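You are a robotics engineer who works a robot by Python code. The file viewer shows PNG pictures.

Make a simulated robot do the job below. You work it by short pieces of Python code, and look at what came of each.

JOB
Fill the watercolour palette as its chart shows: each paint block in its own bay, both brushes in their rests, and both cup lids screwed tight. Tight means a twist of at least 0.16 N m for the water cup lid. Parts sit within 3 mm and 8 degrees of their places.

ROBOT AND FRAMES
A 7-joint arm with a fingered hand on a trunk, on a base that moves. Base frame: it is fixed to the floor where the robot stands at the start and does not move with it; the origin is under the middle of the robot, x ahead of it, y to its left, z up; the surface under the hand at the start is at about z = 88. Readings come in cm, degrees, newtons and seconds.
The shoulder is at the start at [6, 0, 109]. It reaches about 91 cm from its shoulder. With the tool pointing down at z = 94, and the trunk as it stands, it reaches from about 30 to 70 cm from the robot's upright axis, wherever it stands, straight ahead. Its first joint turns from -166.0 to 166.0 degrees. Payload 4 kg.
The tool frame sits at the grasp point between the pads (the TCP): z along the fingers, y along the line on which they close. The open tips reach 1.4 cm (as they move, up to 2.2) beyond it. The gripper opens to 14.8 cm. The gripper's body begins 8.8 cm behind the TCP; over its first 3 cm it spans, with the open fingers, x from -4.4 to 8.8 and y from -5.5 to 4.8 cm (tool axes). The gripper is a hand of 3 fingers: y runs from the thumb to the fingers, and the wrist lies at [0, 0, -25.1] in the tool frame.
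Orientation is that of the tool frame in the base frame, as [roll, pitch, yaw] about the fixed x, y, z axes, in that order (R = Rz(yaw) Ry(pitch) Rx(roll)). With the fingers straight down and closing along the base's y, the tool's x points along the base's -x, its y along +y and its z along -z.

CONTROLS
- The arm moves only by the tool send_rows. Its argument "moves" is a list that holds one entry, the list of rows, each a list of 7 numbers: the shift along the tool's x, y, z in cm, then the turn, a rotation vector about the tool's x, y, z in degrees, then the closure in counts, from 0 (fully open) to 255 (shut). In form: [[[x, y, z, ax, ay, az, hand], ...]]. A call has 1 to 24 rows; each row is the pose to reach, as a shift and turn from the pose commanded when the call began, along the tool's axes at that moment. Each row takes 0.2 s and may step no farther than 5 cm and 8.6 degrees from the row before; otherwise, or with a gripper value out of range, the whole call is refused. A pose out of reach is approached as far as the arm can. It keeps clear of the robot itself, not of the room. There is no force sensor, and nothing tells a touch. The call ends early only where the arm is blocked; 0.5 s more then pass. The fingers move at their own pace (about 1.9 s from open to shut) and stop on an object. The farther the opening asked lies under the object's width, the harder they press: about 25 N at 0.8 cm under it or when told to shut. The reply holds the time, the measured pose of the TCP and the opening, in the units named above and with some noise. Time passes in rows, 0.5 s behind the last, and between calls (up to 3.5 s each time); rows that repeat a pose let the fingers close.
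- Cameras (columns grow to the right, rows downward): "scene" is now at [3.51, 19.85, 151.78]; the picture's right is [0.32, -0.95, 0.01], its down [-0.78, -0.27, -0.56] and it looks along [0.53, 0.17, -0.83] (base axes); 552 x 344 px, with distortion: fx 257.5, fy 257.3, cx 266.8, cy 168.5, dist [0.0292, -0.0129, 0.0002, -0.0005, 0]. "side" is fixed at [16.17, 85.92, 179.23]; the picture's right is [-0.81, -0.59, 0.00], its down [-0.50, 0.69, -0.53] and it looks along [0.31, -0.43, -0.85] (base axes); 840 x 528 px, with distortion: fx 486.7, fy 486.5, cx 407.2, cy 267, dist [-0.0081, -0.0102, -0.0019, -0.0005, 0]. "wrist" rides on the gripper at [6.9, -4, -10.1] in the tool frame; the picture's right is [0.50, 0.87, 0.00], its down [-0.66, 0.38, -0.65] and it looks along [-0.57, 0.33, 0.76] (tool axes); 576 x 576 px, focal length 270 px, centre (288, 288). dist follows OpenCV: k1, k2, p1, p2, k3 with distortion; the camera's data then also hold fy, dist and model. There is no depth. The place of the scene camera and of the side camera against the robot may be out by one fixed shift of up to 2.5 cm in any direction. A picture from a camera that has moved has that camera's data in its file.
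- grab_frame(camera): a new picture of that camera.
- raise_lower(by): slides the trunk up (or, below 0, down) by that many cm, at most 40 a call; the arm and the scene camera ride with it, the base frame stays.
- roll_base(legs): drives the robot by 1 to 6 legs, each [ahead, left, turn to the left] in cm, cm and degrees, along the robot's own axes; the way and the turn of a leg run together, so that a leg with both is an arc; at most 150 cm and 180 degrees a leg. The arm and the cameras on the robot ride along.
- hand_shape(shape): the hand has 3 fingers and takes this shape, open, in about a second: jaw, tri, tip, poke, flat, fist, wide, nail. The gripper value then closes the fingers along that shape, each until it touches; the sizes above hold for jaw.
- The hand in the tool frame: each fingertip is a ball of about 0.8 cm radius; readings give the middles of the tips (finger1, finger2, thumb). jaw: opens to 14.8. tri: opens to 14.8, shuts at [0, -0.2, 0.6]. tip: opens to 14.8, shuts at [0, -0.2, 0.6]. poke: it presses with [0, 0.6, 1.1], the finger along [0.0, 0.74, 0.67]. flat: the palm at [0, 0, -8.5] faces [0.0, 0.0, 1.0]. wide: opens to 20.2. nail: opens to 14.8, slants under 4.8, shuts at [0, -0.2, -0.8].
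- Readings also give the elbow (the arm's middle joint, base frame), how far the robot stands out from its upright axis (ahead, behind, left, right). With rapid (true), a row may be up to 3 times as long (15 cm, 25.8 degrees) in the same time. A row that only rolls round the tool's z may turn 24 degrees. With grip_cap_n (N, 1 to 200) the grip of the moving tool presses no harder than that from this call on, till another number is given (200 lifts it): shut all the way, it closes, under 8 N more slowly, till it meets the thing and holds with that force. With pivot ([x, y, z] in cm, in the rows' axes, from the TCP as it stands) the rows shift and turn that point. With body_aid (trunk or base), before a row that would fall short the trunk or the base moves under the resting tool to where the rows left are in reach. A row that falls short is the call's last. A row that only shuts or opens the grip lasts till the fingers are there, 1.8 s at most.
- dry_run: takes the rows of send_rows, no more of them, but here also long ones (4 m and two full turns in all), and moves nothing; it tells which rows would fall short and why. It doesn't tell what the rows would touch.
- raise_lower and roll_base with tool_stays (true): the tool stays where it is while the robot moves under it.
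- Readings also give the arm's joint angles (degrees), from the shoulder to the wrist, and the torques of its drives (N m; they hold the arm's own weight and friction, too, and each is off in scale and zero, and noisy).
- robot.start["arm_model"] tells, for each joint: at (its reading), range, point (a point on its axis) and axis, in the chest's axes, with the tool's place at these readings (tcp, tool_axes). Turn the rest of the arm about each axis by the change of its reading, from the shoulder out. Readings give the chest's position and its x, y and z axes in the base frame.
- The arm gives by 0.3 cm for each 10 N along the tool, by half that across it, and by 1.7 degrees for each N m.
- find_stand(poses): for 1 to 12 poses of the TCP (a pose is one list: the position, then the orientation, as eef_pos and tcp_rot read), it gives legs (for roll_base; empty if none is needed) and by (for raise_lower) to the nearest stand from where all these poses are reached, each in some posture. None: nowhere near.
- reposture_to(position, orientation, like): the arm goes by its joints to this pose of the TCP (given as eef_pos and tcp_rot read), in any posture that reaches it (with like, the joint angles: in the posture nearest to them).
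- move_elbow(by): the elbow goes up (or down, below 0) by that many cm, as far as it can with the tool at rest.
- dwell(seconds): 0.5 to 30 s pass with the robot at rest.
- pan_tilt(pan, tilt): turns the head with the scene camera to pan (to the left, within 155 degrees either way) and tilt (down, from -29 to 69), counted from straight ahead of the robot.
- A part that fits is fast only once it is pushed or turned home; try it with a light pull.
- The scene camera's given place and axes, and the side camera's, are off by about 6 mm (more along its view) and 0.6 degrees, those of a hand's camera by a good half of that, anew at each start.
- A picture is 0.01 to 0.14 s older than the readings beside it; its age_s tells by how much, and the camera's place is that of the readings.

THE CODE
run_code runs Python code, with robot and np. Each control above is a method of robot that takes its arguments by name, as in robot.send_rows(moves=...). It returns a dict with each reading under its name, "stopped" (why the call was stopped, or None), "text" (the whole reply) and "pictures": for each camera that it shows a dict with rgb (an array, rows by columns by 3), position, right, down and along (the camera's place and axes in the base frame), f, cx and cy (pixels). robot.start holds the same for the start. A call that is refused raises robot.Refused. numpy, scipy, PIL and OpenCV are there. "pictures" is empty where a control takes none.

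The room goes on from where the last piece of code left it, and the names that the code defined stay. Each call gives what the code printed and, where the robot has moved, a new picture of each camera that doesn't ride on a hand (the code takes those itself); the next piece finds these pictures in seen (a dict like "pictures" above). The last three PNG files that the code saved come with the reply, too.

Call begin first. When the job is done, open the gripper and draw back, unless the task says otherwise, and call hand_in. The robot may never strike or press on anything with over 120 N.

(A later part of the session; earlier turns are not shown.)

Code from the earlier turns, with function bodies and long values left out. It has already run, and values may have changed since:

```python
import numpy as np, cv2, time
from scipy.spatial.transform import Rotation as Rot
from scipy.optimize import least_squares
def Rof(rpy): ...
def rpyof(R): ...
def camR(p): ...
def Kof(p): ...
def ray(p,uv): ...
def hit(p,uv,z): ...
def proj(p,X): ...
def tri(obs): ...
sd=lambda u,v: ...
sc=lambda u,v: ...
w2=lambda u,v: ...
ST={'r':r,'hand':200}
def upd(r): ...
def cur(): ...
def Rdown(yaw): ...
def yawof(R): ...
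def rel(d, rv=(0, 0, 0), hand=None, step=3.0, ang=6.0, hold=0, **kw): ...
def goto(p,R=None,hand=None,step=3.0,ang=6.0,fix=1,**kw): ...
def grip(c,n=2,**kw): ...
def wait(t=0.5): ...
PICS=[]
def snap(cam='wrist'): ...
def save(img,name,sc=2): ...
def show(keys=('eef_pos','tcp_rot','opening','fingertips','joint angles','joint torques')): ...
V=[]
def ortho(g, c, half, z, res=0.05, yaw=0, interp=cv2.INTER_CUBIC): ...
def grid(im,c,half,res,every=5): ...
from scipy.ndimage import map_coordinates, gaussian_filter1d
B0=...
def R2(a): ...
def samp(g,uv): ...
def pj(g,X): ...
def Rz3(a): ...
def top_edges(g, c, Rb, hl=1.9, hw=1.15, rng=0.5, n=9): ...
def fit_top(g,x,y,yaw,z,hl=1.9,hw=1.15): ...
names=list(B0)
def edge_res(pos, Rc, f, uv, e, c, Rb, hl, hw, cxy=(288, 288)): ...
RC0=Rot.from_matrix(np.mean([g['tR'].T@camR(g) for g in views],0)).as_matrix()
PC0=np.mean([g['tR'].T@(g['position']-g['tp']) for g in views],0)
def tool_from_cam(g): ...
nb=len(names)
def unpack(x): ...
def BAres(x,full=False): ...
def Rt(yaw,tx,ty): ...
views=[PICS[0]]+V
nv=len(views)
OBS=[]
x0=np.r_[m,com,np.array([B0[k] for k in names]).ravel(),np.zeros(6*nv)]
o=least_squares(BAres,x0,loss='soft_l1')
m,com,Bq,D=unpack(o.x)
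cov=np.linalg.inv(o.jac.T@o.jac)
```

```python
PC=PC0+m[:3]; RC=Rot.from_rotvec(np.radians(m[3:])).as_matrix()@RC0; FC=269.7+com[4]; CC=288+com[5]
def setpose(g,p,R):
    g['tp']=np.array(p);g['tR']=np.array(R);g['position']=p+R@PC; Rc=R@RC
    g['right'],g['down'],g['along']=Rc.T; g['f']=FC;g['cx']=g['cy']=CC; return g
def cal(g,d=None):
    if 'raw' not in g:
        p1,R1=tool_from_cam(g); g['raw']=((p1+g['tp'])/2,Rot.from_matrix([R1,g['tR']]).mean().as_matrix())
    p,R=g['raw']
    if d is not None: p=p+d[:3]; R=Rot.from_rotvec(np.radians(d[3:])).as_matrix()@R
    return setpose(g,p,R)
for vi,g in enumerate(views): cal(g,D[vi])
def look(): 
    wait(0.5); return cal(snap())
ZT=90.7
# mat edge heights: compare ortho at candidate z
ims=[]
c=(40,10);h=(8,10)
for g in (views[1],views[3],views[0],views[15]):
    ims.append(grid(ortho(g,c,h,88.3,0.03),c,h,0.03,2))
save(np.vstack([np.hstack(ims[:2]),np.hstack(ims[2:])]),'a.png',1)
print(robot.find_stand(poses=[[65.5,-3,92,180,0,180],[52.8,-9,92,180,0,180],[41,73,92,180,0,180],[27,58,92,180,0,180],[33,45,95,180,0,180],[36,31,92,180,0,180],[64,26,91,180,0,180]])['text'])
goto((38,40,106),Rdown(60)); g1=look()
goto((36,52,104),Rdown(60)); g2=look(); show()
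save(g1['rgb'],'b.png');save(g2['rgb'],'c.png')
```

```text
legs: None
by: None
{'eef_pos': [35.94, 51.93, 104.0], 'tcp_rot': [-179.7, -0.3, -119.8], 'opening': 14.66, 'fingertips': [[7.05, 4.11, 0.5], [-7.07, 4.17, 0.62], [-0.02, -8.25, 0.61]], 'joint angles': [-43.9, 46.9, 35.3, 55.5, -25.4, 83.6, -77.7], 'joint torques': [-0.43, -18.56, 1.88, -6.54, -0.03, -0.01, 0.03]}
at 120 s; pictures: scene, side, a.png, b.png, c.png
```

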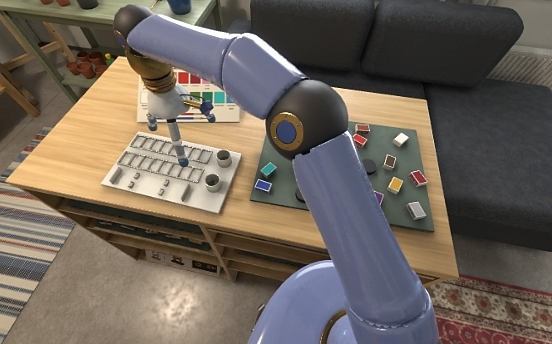

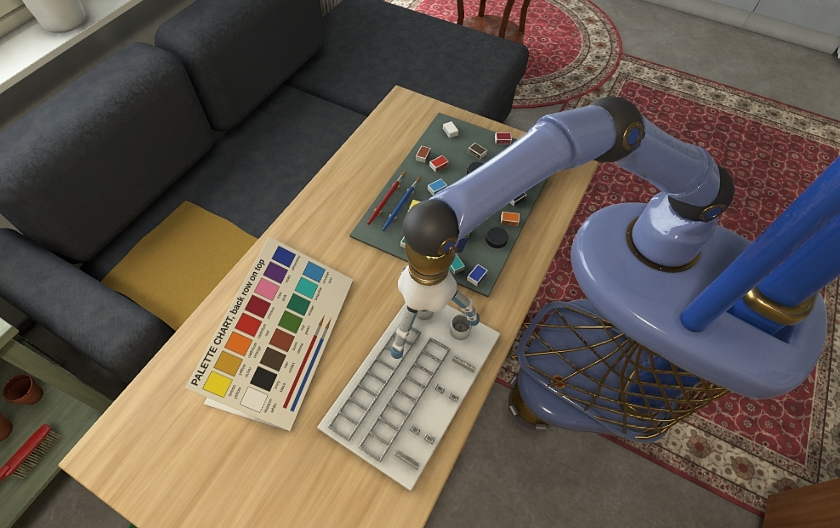

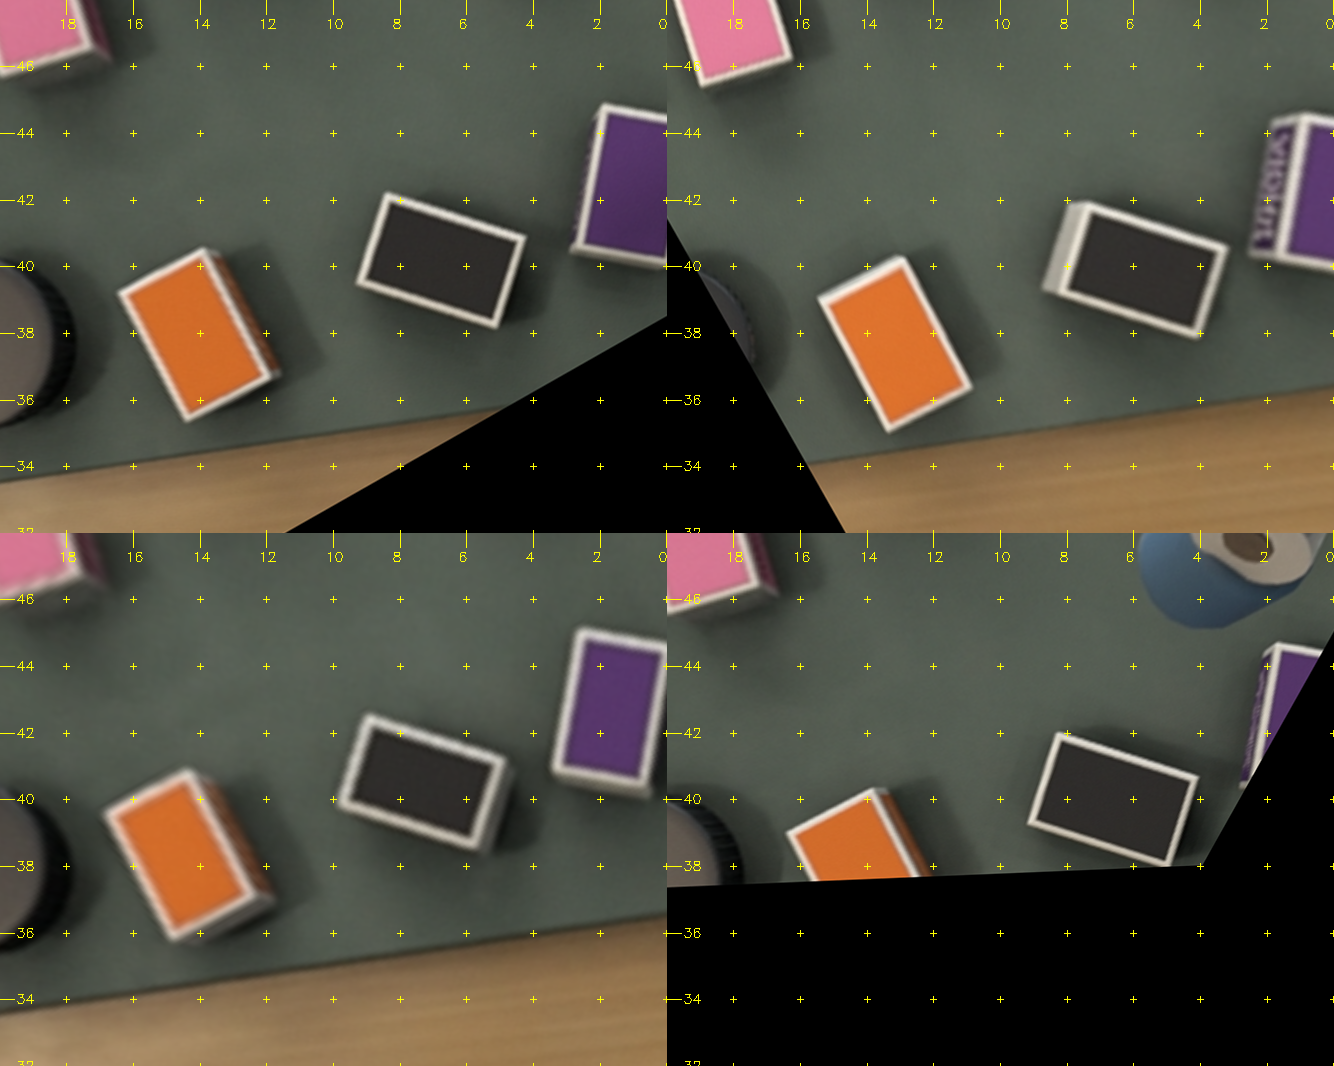

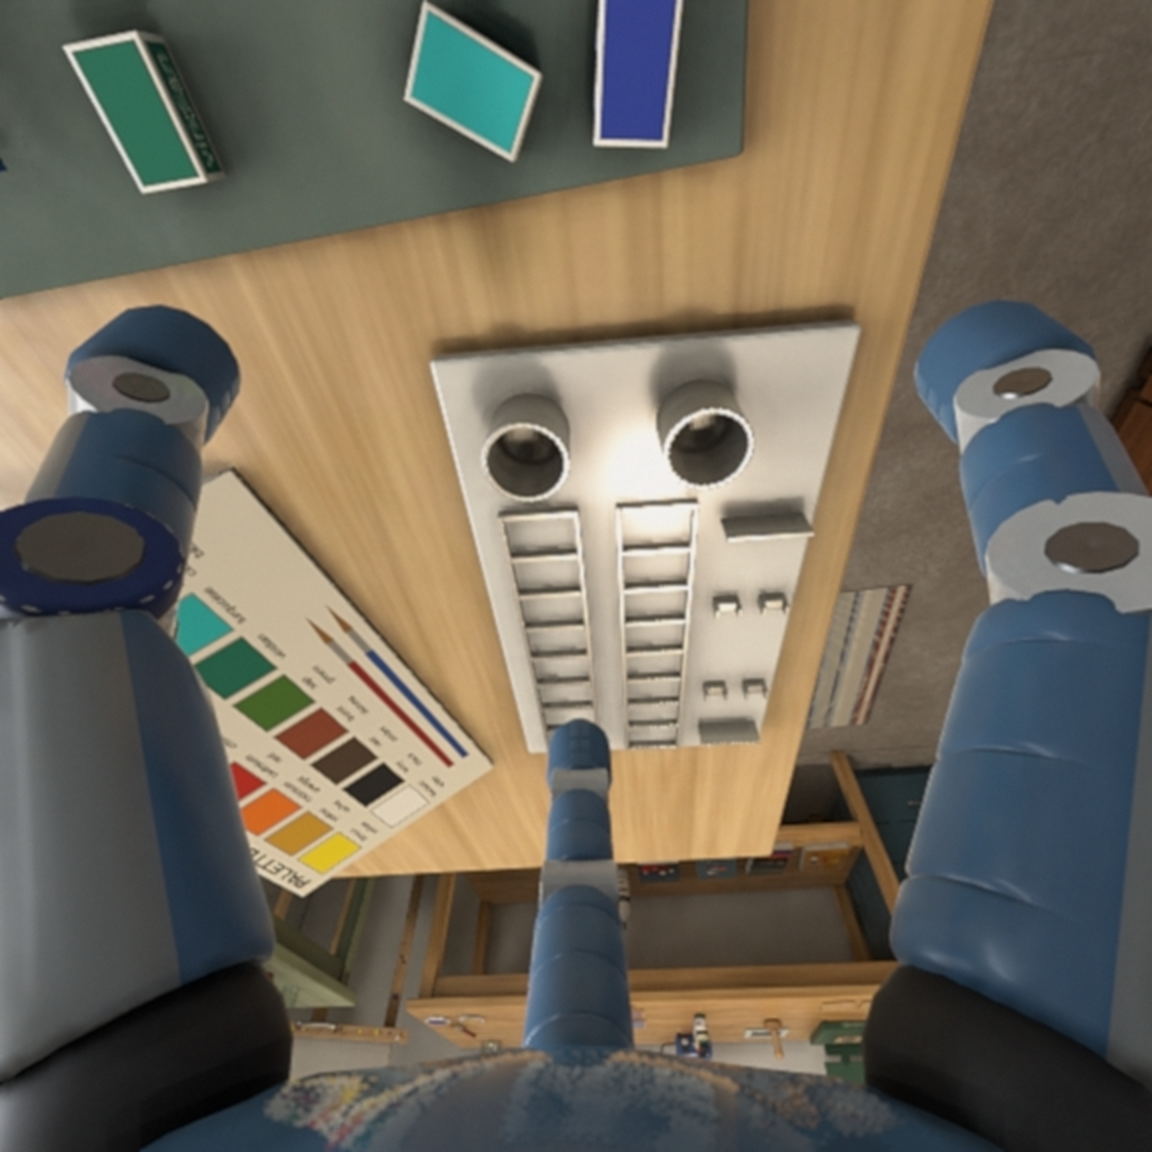

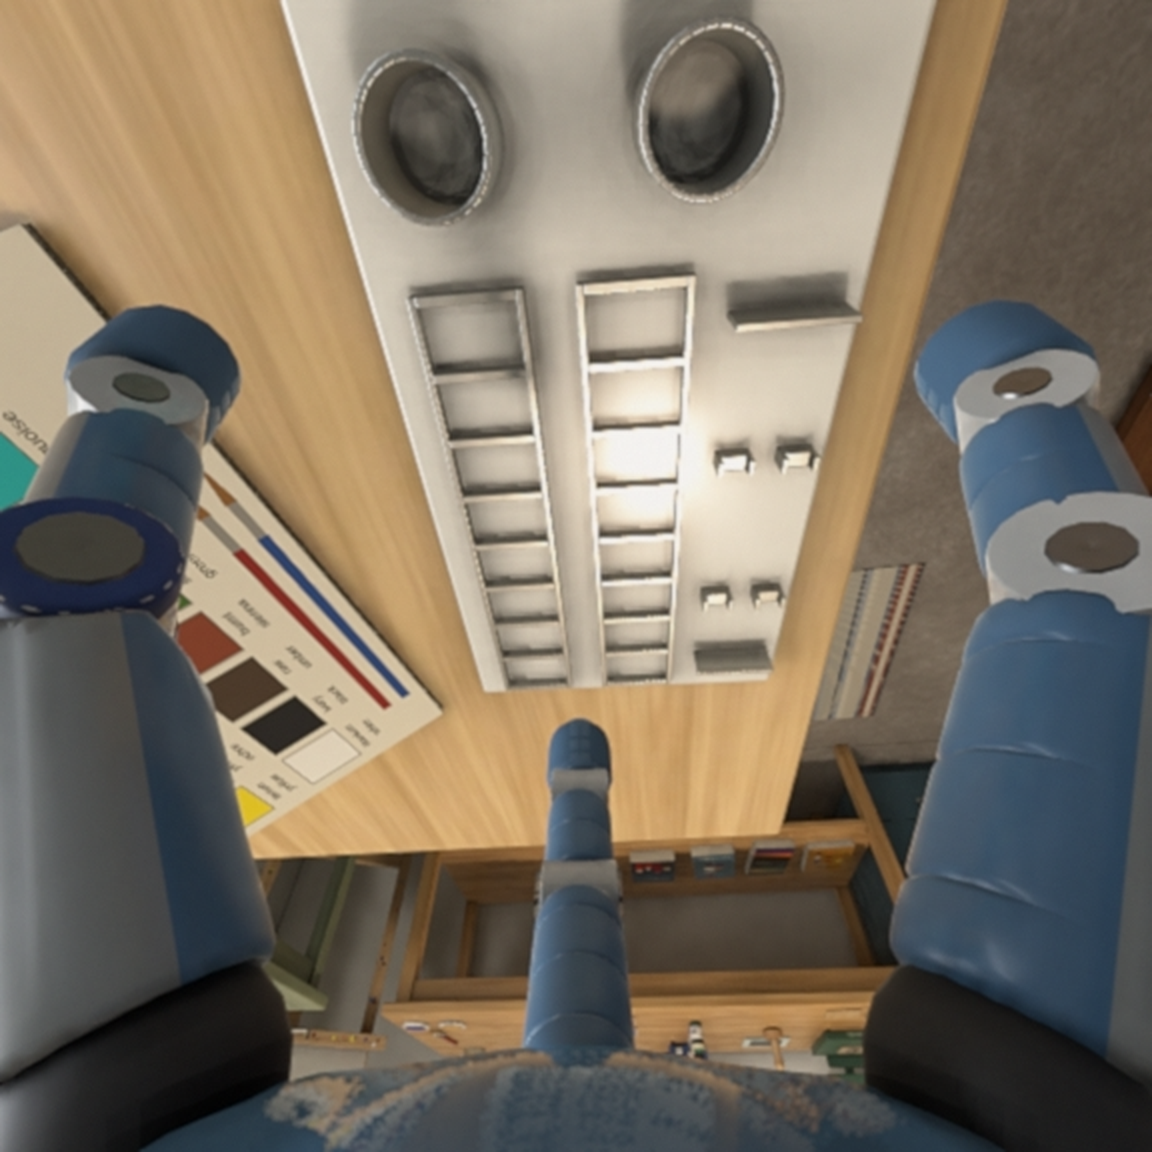

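```python
PV=[g1,g2]
for pos,yaw in [((36,52,99),60),((34,55,99),0),((32,56,99),-30),((34,54,100),120)]:
    goto(pos,Rdown(yaw)); PV.append(look())
show()
c=(35,59);h=(12,19)
ims=[grid(ortho(g,c,h,89.3,0.04),c,h,0.04,2) for g in PV[1:]]
save(np.vstack(ims[:2]),'a.png',1);save(np.vstack(ims[2:4]),'b.png',1);save(PV[4]['rgb'],'c.png')
```

```text
{'eef_pos': [33.72, 53.99, 100.14], 'tcp_rot': [-179.7, 0.0, -59.7], 'opening': 14.66, 'fingertips': [[7.05, 4.11, 0.5], [-7.07, 4.17, 0.62], [-0.02, -8.25, 0.61]], 'joint angles': [-42.2, 52.1, 45.2, 58.3, -35.0, 80.4, -130.4], 'joint torques': [-0.46, -19.03, 2.82, -6.0, -0.04, -0.04, 0.02]}
at 136 s; pictures: scene, side, a.png, b.png, c.png
```

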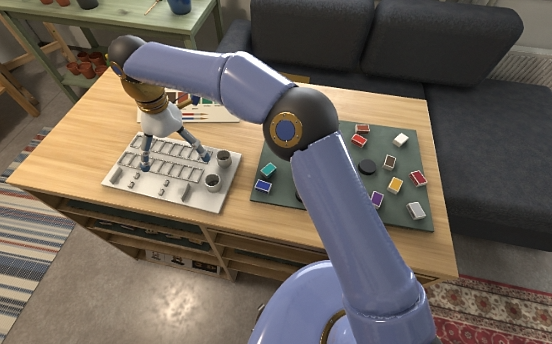

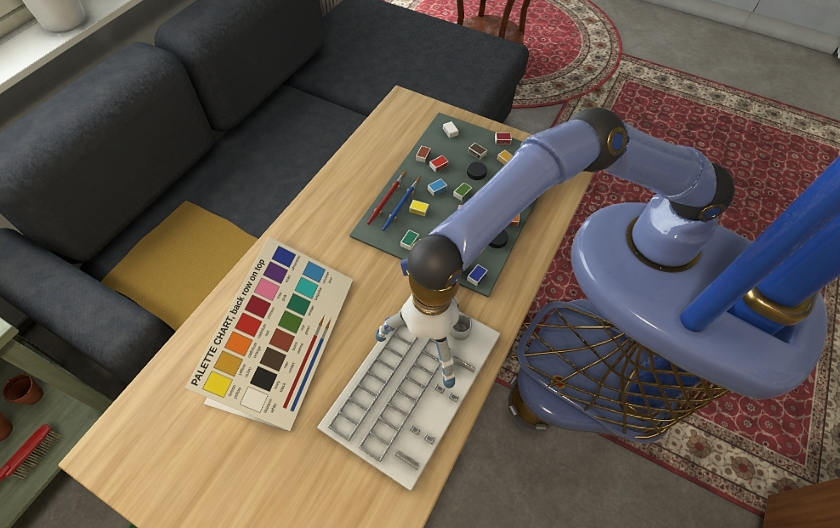

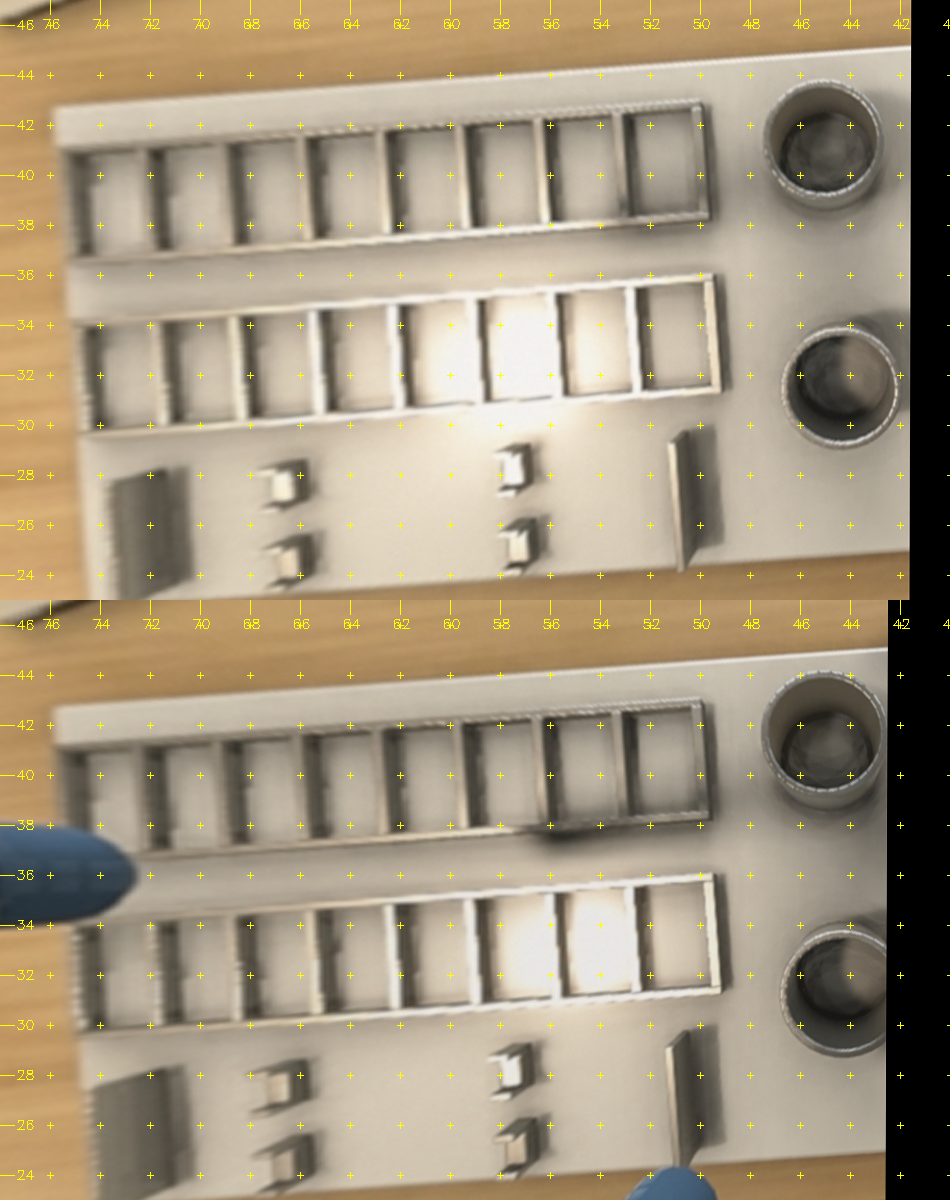

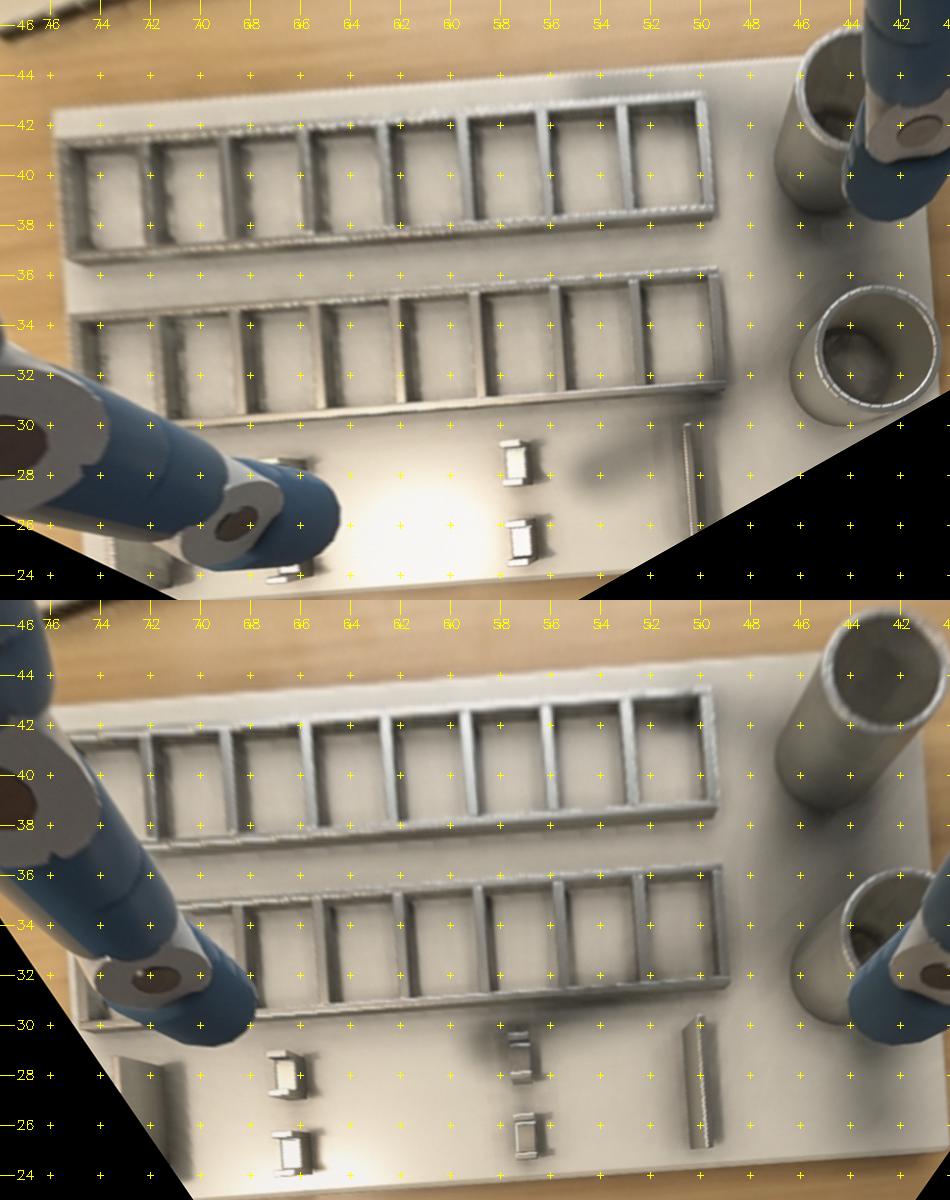

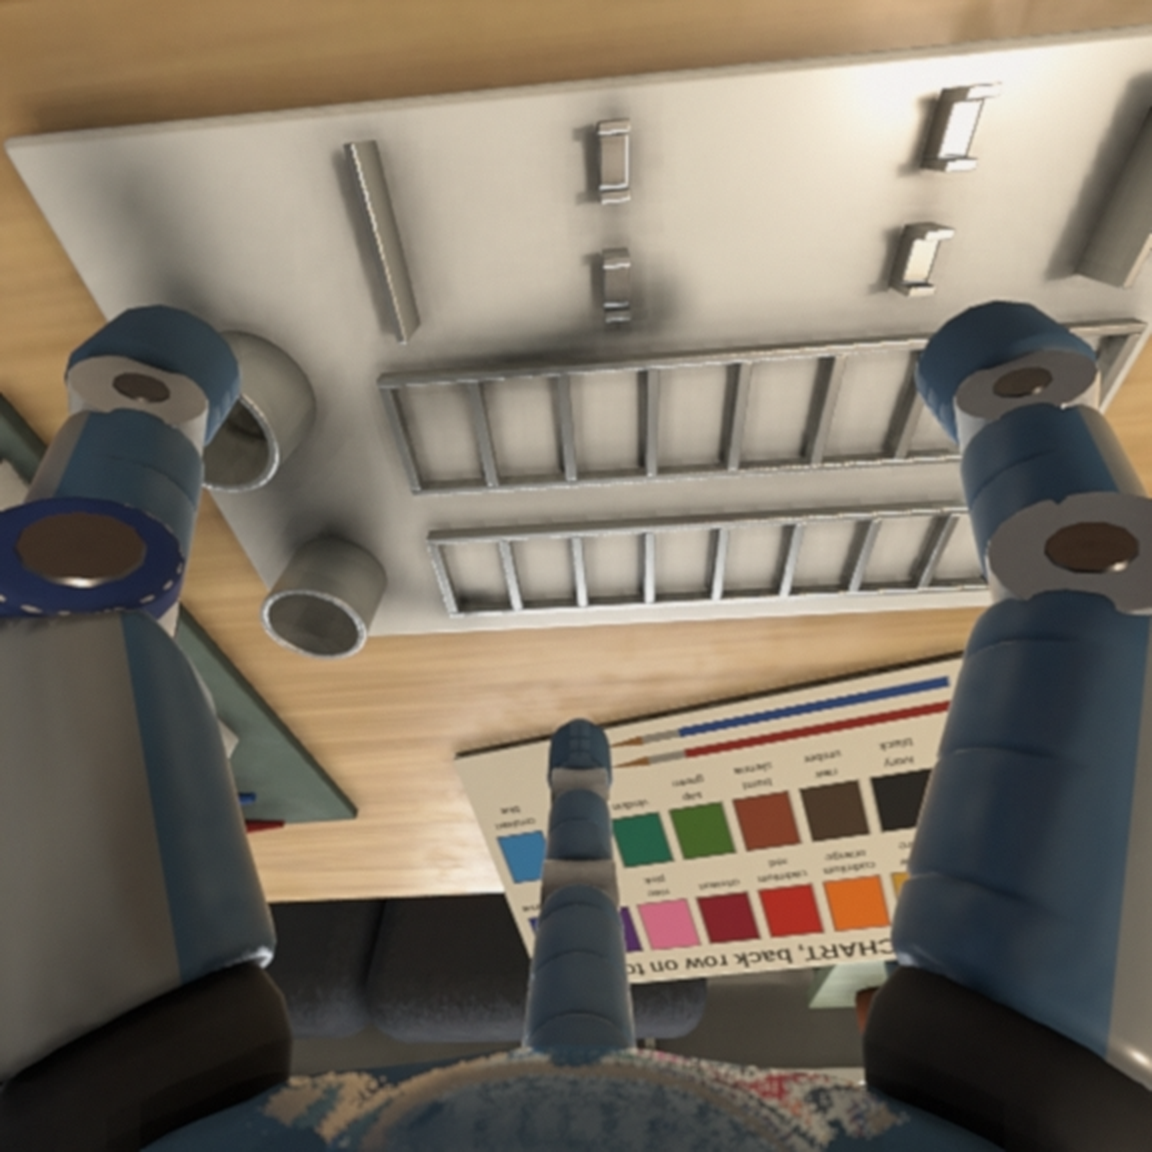

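```python
def boxlines(c,Rb,hl,hw,H):
    T=np.array([[hl,-hw,0],[hl,hw,0],[-hl,hw,0],[-hl,-hw,0]]); A=c+T@Rb.T; B=c+(T-[0,0,H])@Rb.T
    return [(A[i],A[(i+1)%4]) for i in range(4)]+[(B[i],B[(i+1)%4]) for i in range(4)]+[(A[i],B[i]) for i in range(4)]
def crop(g,X,half=45,sc=6,lines=(),pts=(),ticks=False,gain=1):
    u,v=np.round(pj(g,np.array(X,float))).astype(int) if len(X)==3 else X
    M=np.array([[sc,0,-(u-half)*sc+ (sc-1)/2],[0,sc,-(v-half)*sc+(sc-1)/2]],float)
    im=cv2.warpAffine(g['rgb'],M,(2*half*sc,2*half*sc),flags=cv2.INTER_CUBIC)
    if gain!=1: im=(255*(im/255.)**(1/gain)).astype(np.uint8)
    f=lambda P:(M[:,:2]@pj(g,np.array(P,float))+M[:,2])
    for a,b in lines: cv2.line(im,tuple(np.round(f(a)*16).astype(int)),tuple(np.round(f(b)*16).astype(int)),(0,255,255),1,cv2.LINE_AA,4)
    for a in pts: cv2.drawMarker(im,tuple(np.round(f(a)).astype(int)),(255,0,0),cv2.MARKER_CROSS,7,1)
    if ticks:
        for k in range((u-half)//10*10+10,u+half,10):
            x=int(k*sc+M[0,2]);cv2.line(im,(x,0),(x,8),(255,255,0),1);cv2.putText(im,str(k),(x-12,20),0,0.35,(255,255,0),1)
        for k in range((v-half)//10*10+10,v+half,10):
            y=int(k*sc+M[1,2]);cv2.line(im,(0,y),(8,y),(255,255,0),1);cv2.putText(im,str(k),(10,y+4),0,0.35,(255,255,0),1)
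    return im
def tile(ims,n):
    while len(ims)%n: ims=ims+[np.zeros_like(ims[0])]
    return np.vstack([np.hstack(ims[i:i+n]) for i in range(0,len(ims),n)])
def corners(c,Rb,hl,hw,H): return [l[0] for l in boxlines(c,Rb,hl,hw,H)[:8]]
ims=[]
for vi,k in [(5,'black'),(5,'violet'),(3,'lemon'),(3,'violet'),(5,'turq'),(1,'crimson')]:
    c=np.r_[B0[k][:2],ZT]; ims.append(crop(views[vi],c-[0,0,1],55,4,pts=corners(c,Rz3(B0[k][2]),2.0,1.3,2.0),gain=1.3))
save(tile(ims,3),'a.png',1)
# palette first guess
PAL=dict(x=36.3,y=62.2,a=4.1,pitch=3.11,row=3.5,zf=89.3,zw=90.0)
def palpt(a,b,z,P=None):
    P=P or PAL
    return np.r_[np.array([P['x'],P['y']])+R2(P['a'])@np.array([a,b]),z]
ims=[]
for g in (PV[2],PV[3],PV[4],PV[5]):
    pts=[palpt(s*PAL['row']+t*2.2,(j-4)*PAL['pitch'],z) for s in(-1,1) for t in(-1,1) for j in range(9) for z in (PAL['zw'],)]
    ims.append(crop(g,palpt(-3.5,-9,89.5),65,5,pts=pts,ticks=True))
save(tile(ims,2),'b.png',1)
```

```text
at 136 s; pictures: a.png, b.png
```

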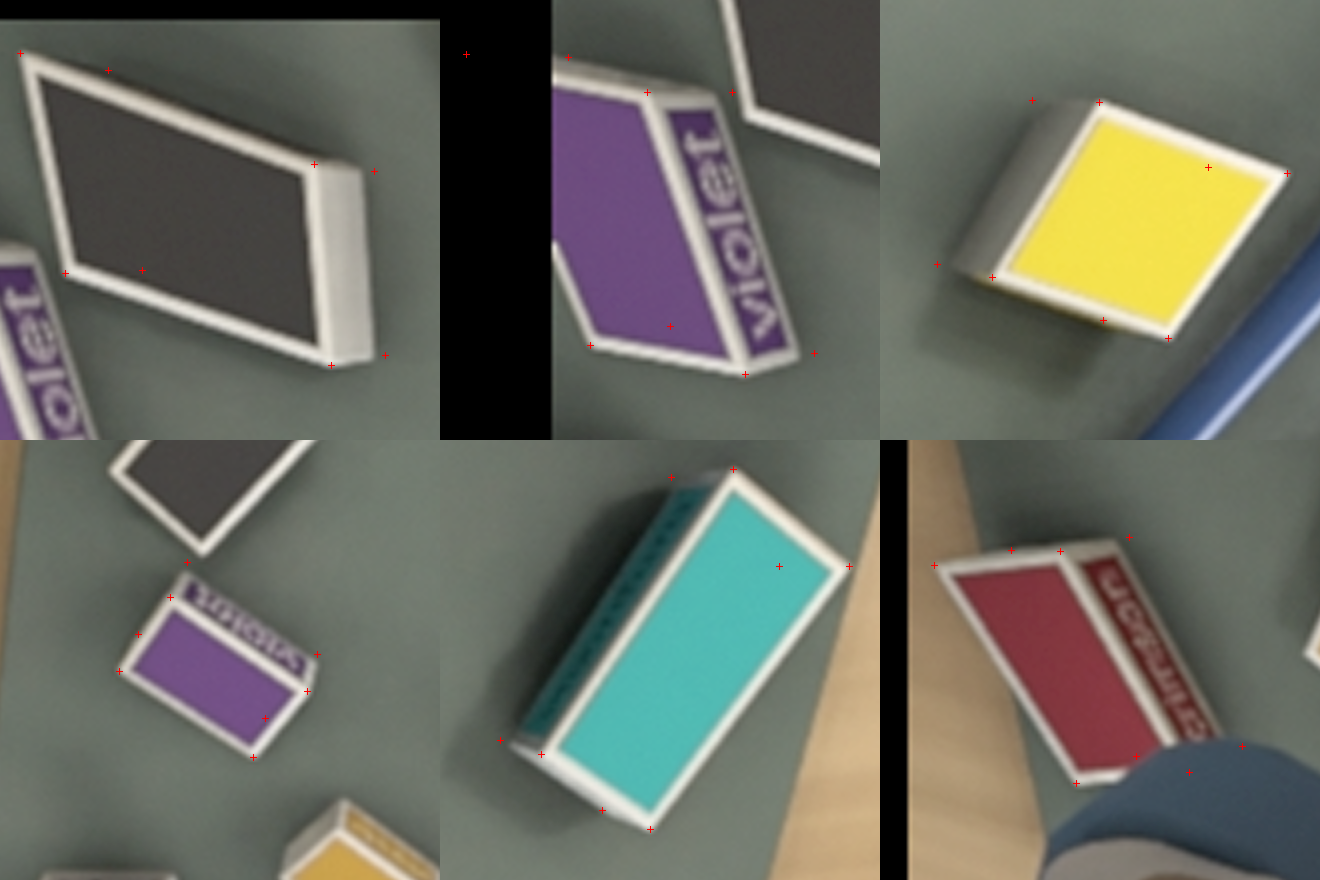

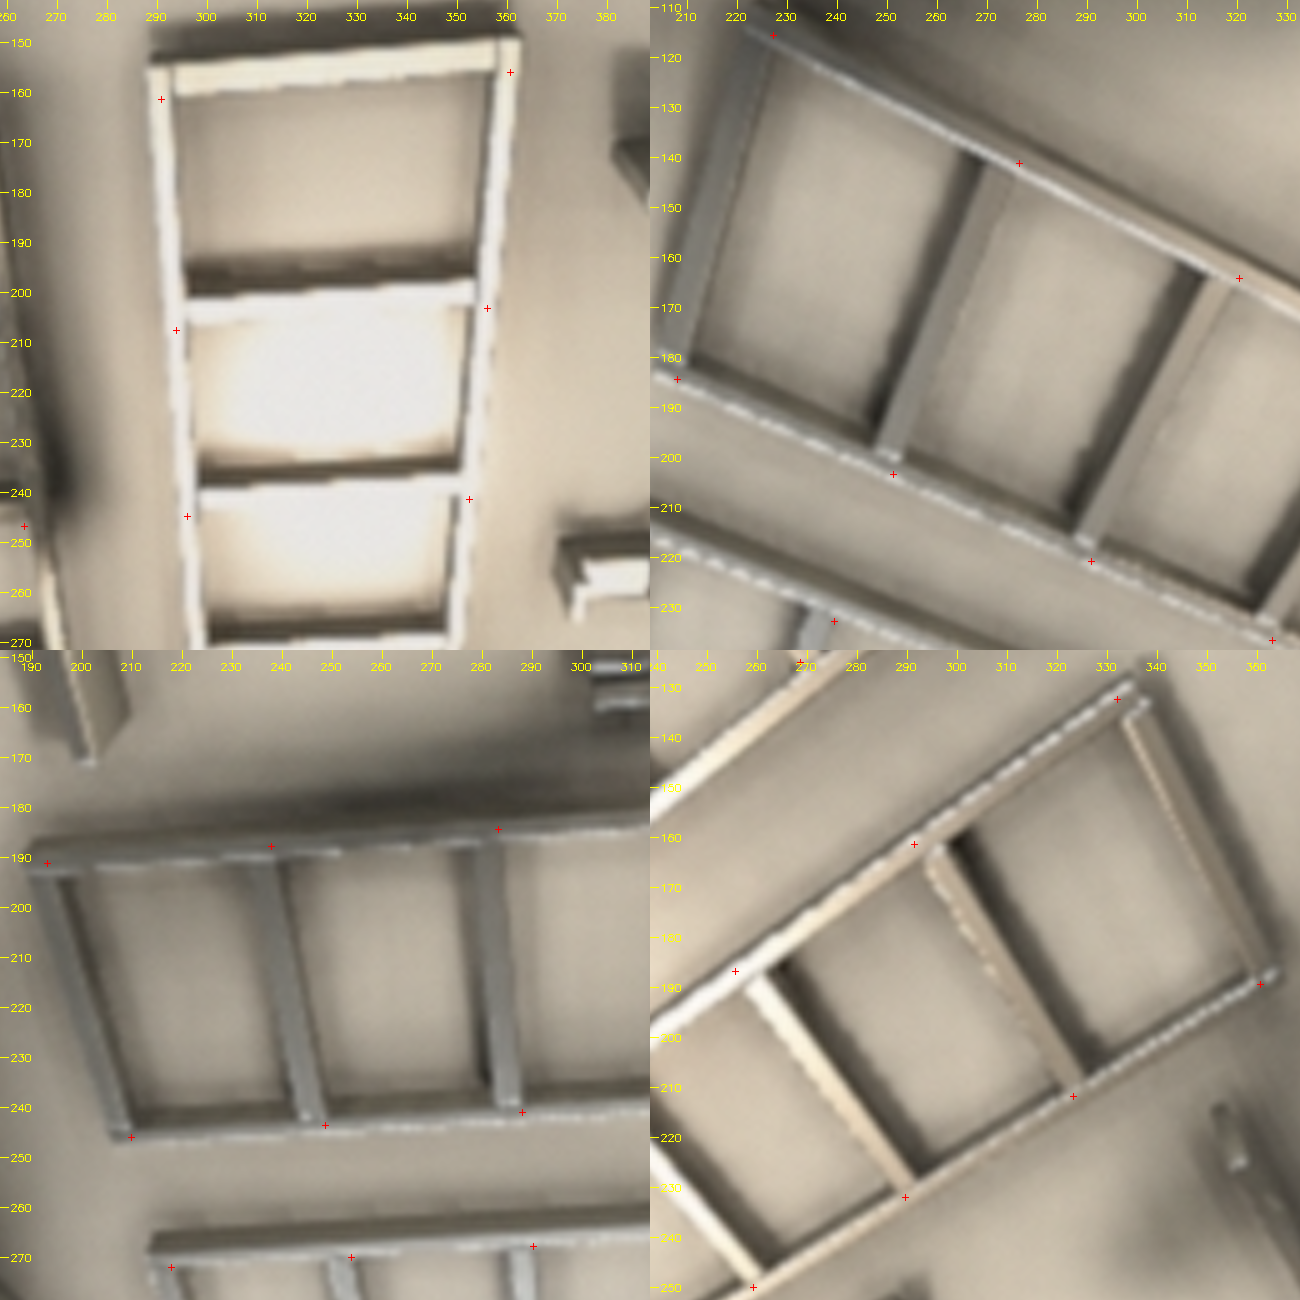

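```python
HL,HW,HB=2.0,1.3,1.6
UT=np.array([0.866,-0.5,0]); VT=np.array([0.5,0.866,0])
goto((36,50,106),Rdown(60)); goto((52,10,104),Rdown(30)); 
goto((62,0,99),Rdown(30),hand=150); g=look(); gw=g; show()
def sil_pts(g,c,Rb,rng=4,hl=HL,hw=HW,H=HB):
    P=pj(g,np.array(corners(c,Rb,hl,hw,H))); idx=cv2.convexHull(P.astype(np.float32),returnPoints=False).ravel(); cen=P.mean(0); out=[]
    ts=np.arange(-rng,rng+.01,0.25)
    for i,j in zip(idx,np.roll(idx,-1)):
        t=P[j]-P[i];L=np.linalg.norm(t);t/=L;n=np.array([t[1],-t[0]]); n*=np.sign(n@(P[i]-cen))
        for a in np.arange(3,L-3,2):
            uv=P[i]+a*t+ts[:,None]*n; pr=samp(g,uv); y=pr[:,0]; d=-gaussian_filter1d(y,2,order=1); k=np.argmax(d)
            if 0<k<len(d)-1 and d[k]>2.0:
                k2=k+0.5*(d[k-1]-d[k+1])/(d[k-1]-2*d[k]+d[k+1]); out.append((i,j,np.sign(n@np.array([t[1],-t[0]])),*(uv[0]+k2*0.25*n)))
    return np.array(out)
def sil_res(g,c,Rb,S):
    P=pj(g,np.array(corners(c,Rb,HL,HW,HB))); a=P[S[:,0].astype(int)];b=P[S[:,1].astype(int)];t=b-a;t/=np.linalg.norm(t,axis=1,keepdims=True)
    return S[:,2]*((S[:,3]-a[:,0])*t[:,1]-(S[:,4]-a[:,1])*t[:,0])
def fit_sil(g,x,y,yaw,z):
    q=np.array([x,y,yaw,0.3])
    for rng in (10,6,3,2):
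        S=sil_pts(g,np.r_[q[:2],z],Rz3(q[2]),rng)
        o=least_squares(lambda q:sil_res(g,np.r_[q[:2],z],Rz3(q[2]),S)-q[3],q,loss='cauchy',f_scale=0.5 if rng<5 else 2);q=o.x
    return q,np.median(np.abs(o.fun)),len(S)
for gg in (g,views[3],views[0]):
    f=fit_sil(gg,65.6,-3.6,-28,ZT);print(f)
q=fit_sil(g,65.6,-3.6,-28,ZT)[0]; B0['white']=tuple(q[:3])
save(g['rgb'],'a.png'); c=np.r_[q[:2],ZT]; save(crop(g,c,50,8,pts=corners(c,Rz3(q[2]),HL,HW,HB)),'b.png',1)
```

```text
{'eef_pos': [61.94, 0.0, 98.95], 'tcp_rot': [-179.8, 0.1, -150.0], 'opening': 6.11, 'fingertips': [[3.33, 1.85, 0.55], [-3.33, 1.89, 0.58], [-0.01, -3.96, 0.61]], 'joint angles': [16.1, 40.3, 24.3, 73.9, -16.0, 68.4, -111.3], 'joint torques': [-0.25, -17.52, 1.06, -6.69, -0.03, -0.04, 0.02]}
(array([ 66.045,  -3.633, -29.825,  -1.284]), np.float64(0.0688691053589362), 68)
(array([ 65.957,  -3.72 , -30.104,   0.116]), np.float64(0.0752583458350808), 32)
(array([ 66.786,  -3.782, -30.57 ,  -1.211]), np.float64(0.043158534889872424), 22)
at 147 s; pictures: scene, side, a.png, b.png
```

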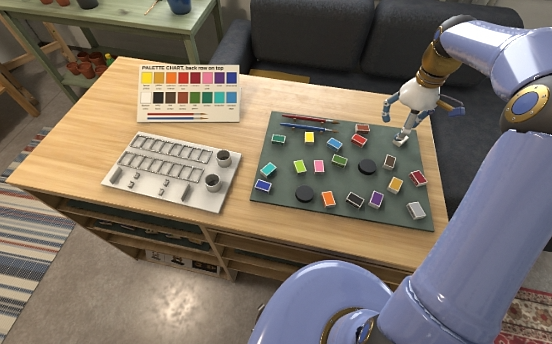

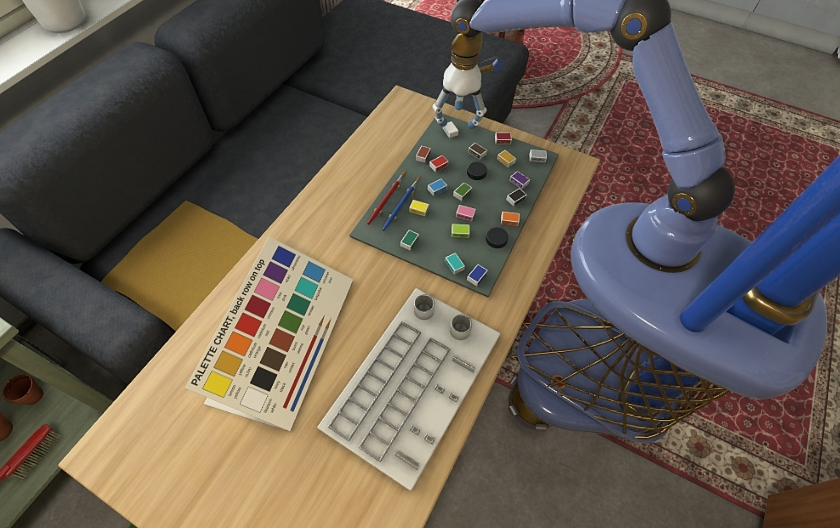

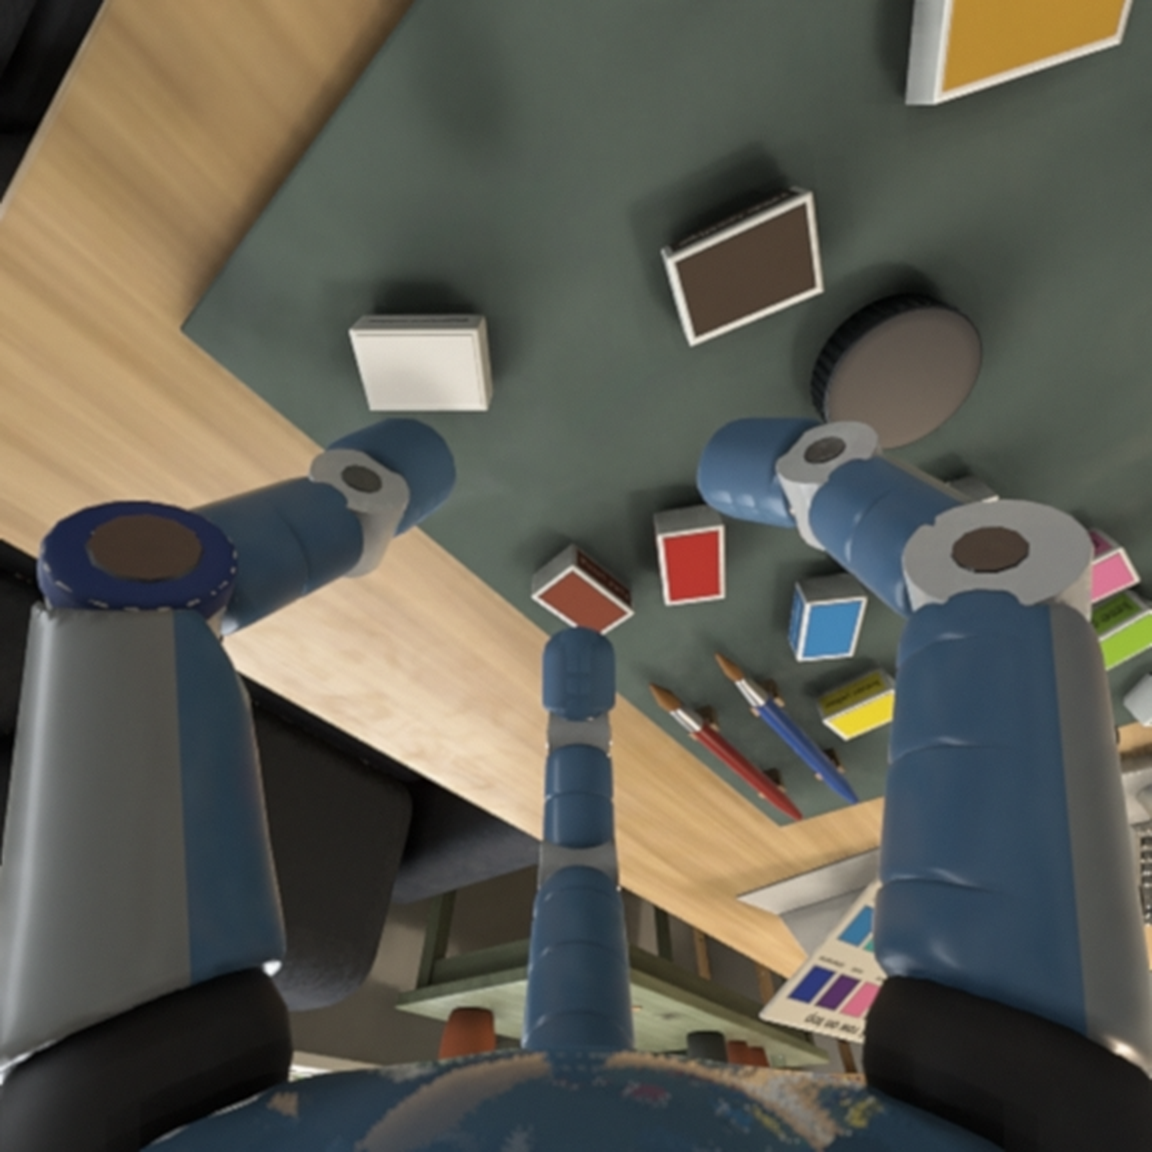

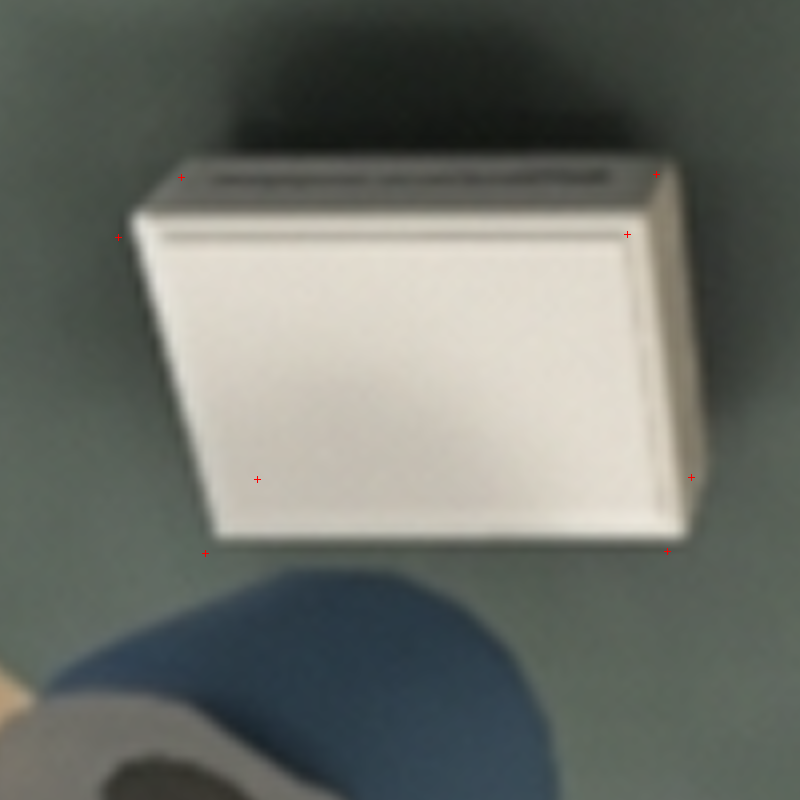

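```python
def sil_pts(g,c,Rb,rng=4,hl=HL,hw=HW,H=HB):
    P=pj(g,np.array(corners(c,Rb,hl,hw,H))); idx=cv2.convexHull(P.astype(np.float32),returnPoints=False).ravel(); cen=P.mean(0); out=[]
    ts=np.arange(-rng,rng+.01,0.25)
    for i,j in zip(idx,np.roll(idx,-1)):
        t=P[j]-P[i];L=np.linalg.norm(t);t/=L;n=np.array([t[1],-t[0]]); n*=np.sign(n@(P[i]-cen))
        for a in np.arange(3,L-3,2):
            uv=P[i]+a*t+ts[:,None]*n; pr=samp(g,uv); y=np.log(pr[:,0]+25); d=-gaussian_filter1d(y,2,order=1)
            pk=[k for k in range(1,len(d)-1) if d[k]>=d[k-1] and d[k]>d[k+1] and d[k]>max(0.018,0.45*d.max())]
            if pk:
                k=pk[-1]; k2=k+0.5*(d[k-1]-d[k+1])/(d[k-1]-2*d[k]+d[k+1]); out.append((i,j,np.sign(n@np.array([t[1],-t[0]])),*(uv[0]+k2*0.25*n)))
    return np.array(out)
def fit_sil(g,x,y,yaw,z):
    q=np.array([x,y,yaw,0.8])
    for rng in (10,6,4,3):
        S=sil_pts(g,np.r_[q[:2],z],Rz3(q[2]),rng)
        o=least_squares(lambda q:np.r_[sil_res(g,np.r_[q[:2],z],Rz3(q[2]),S)-q[3],q[3]-0.8],q,loss='soft_l1',f_scale=0.5 if rng<5 else 2);q=o.x
    return q,np.median(np.abs(o.fun)),len(S)
for gg in (g,views[3],views[0]):
    print(fit_sil(gg,65.8,-3.6,-30,ZT-0.05))
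q=fit_sil(g,65.8,-3.6,-30,ZT-.05)[0]; B0['white']=tuple(q[:3])
def grasp_pose(x,y,yaw,zt=ZT,depth=0.45,uo=1.62):
    R=Rdown(yaw); return np.array([x,y,zt-depth+0.6])-uo*(R@UT),R
x,y,a=B0['white']; p,R=grasp_pose(x,y,a+60); print(p)
goto(p+[0,0,2.5],R); g=look(); show()
q=fit_sil(g,x,y,a,ZT-.05);print(q); q=q[0]
c=np.r_[q[:2],ZT-.05]; print('block in tool',g['tR'].T@(c-g['tp']))
save(crop(g,c,130,4,pts=corners(c,Rz3(q[2]),HL,HW,HB)+[g['tp']+g['tR']@np.array(t) for t in ST['r']['fingertips']]),'b.png',1)
```

```text
(array([ 65.862,  -3.681, -29.969,   0.551]), np.float64(0.045879399822760125), 93)
(array([ 66.015,  -3.764, -29.839,   0.388]), np.float64(0.10596719324687515), 32)
(array([ 66.006,  -3.679, -29.76 ,   0.463]), np.float64(0.08594710818591783), 28)
[66.671 -2.277 90.85 ]
{'eef_pos': [66.65, -2.32, 93.43], 'tcp_rot': [-179.7, 0.2, -149.9], 'opening': 6.11, 'fingertips': [[3.33, 1.85, 0.55], [-3.33, 1.89, 0.58], [-0.01, -3.96, 0.61]], 'joint angles': [14.8, 52.8, 22.5, 60.9, -18.4, 68.9, -114.1], 'joint torques': [-0.26, -19.68, 1.14, -6.63, -0.03, -0.04, 0.02]}
(array([ 65.853,  -3.606, -29.732,   0.613]), np.float64(0.0890016831668412), 125)
block in tool [ 1.325 -0.752  2.708]
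at 149 s; pictures: scene, side, b.png
```

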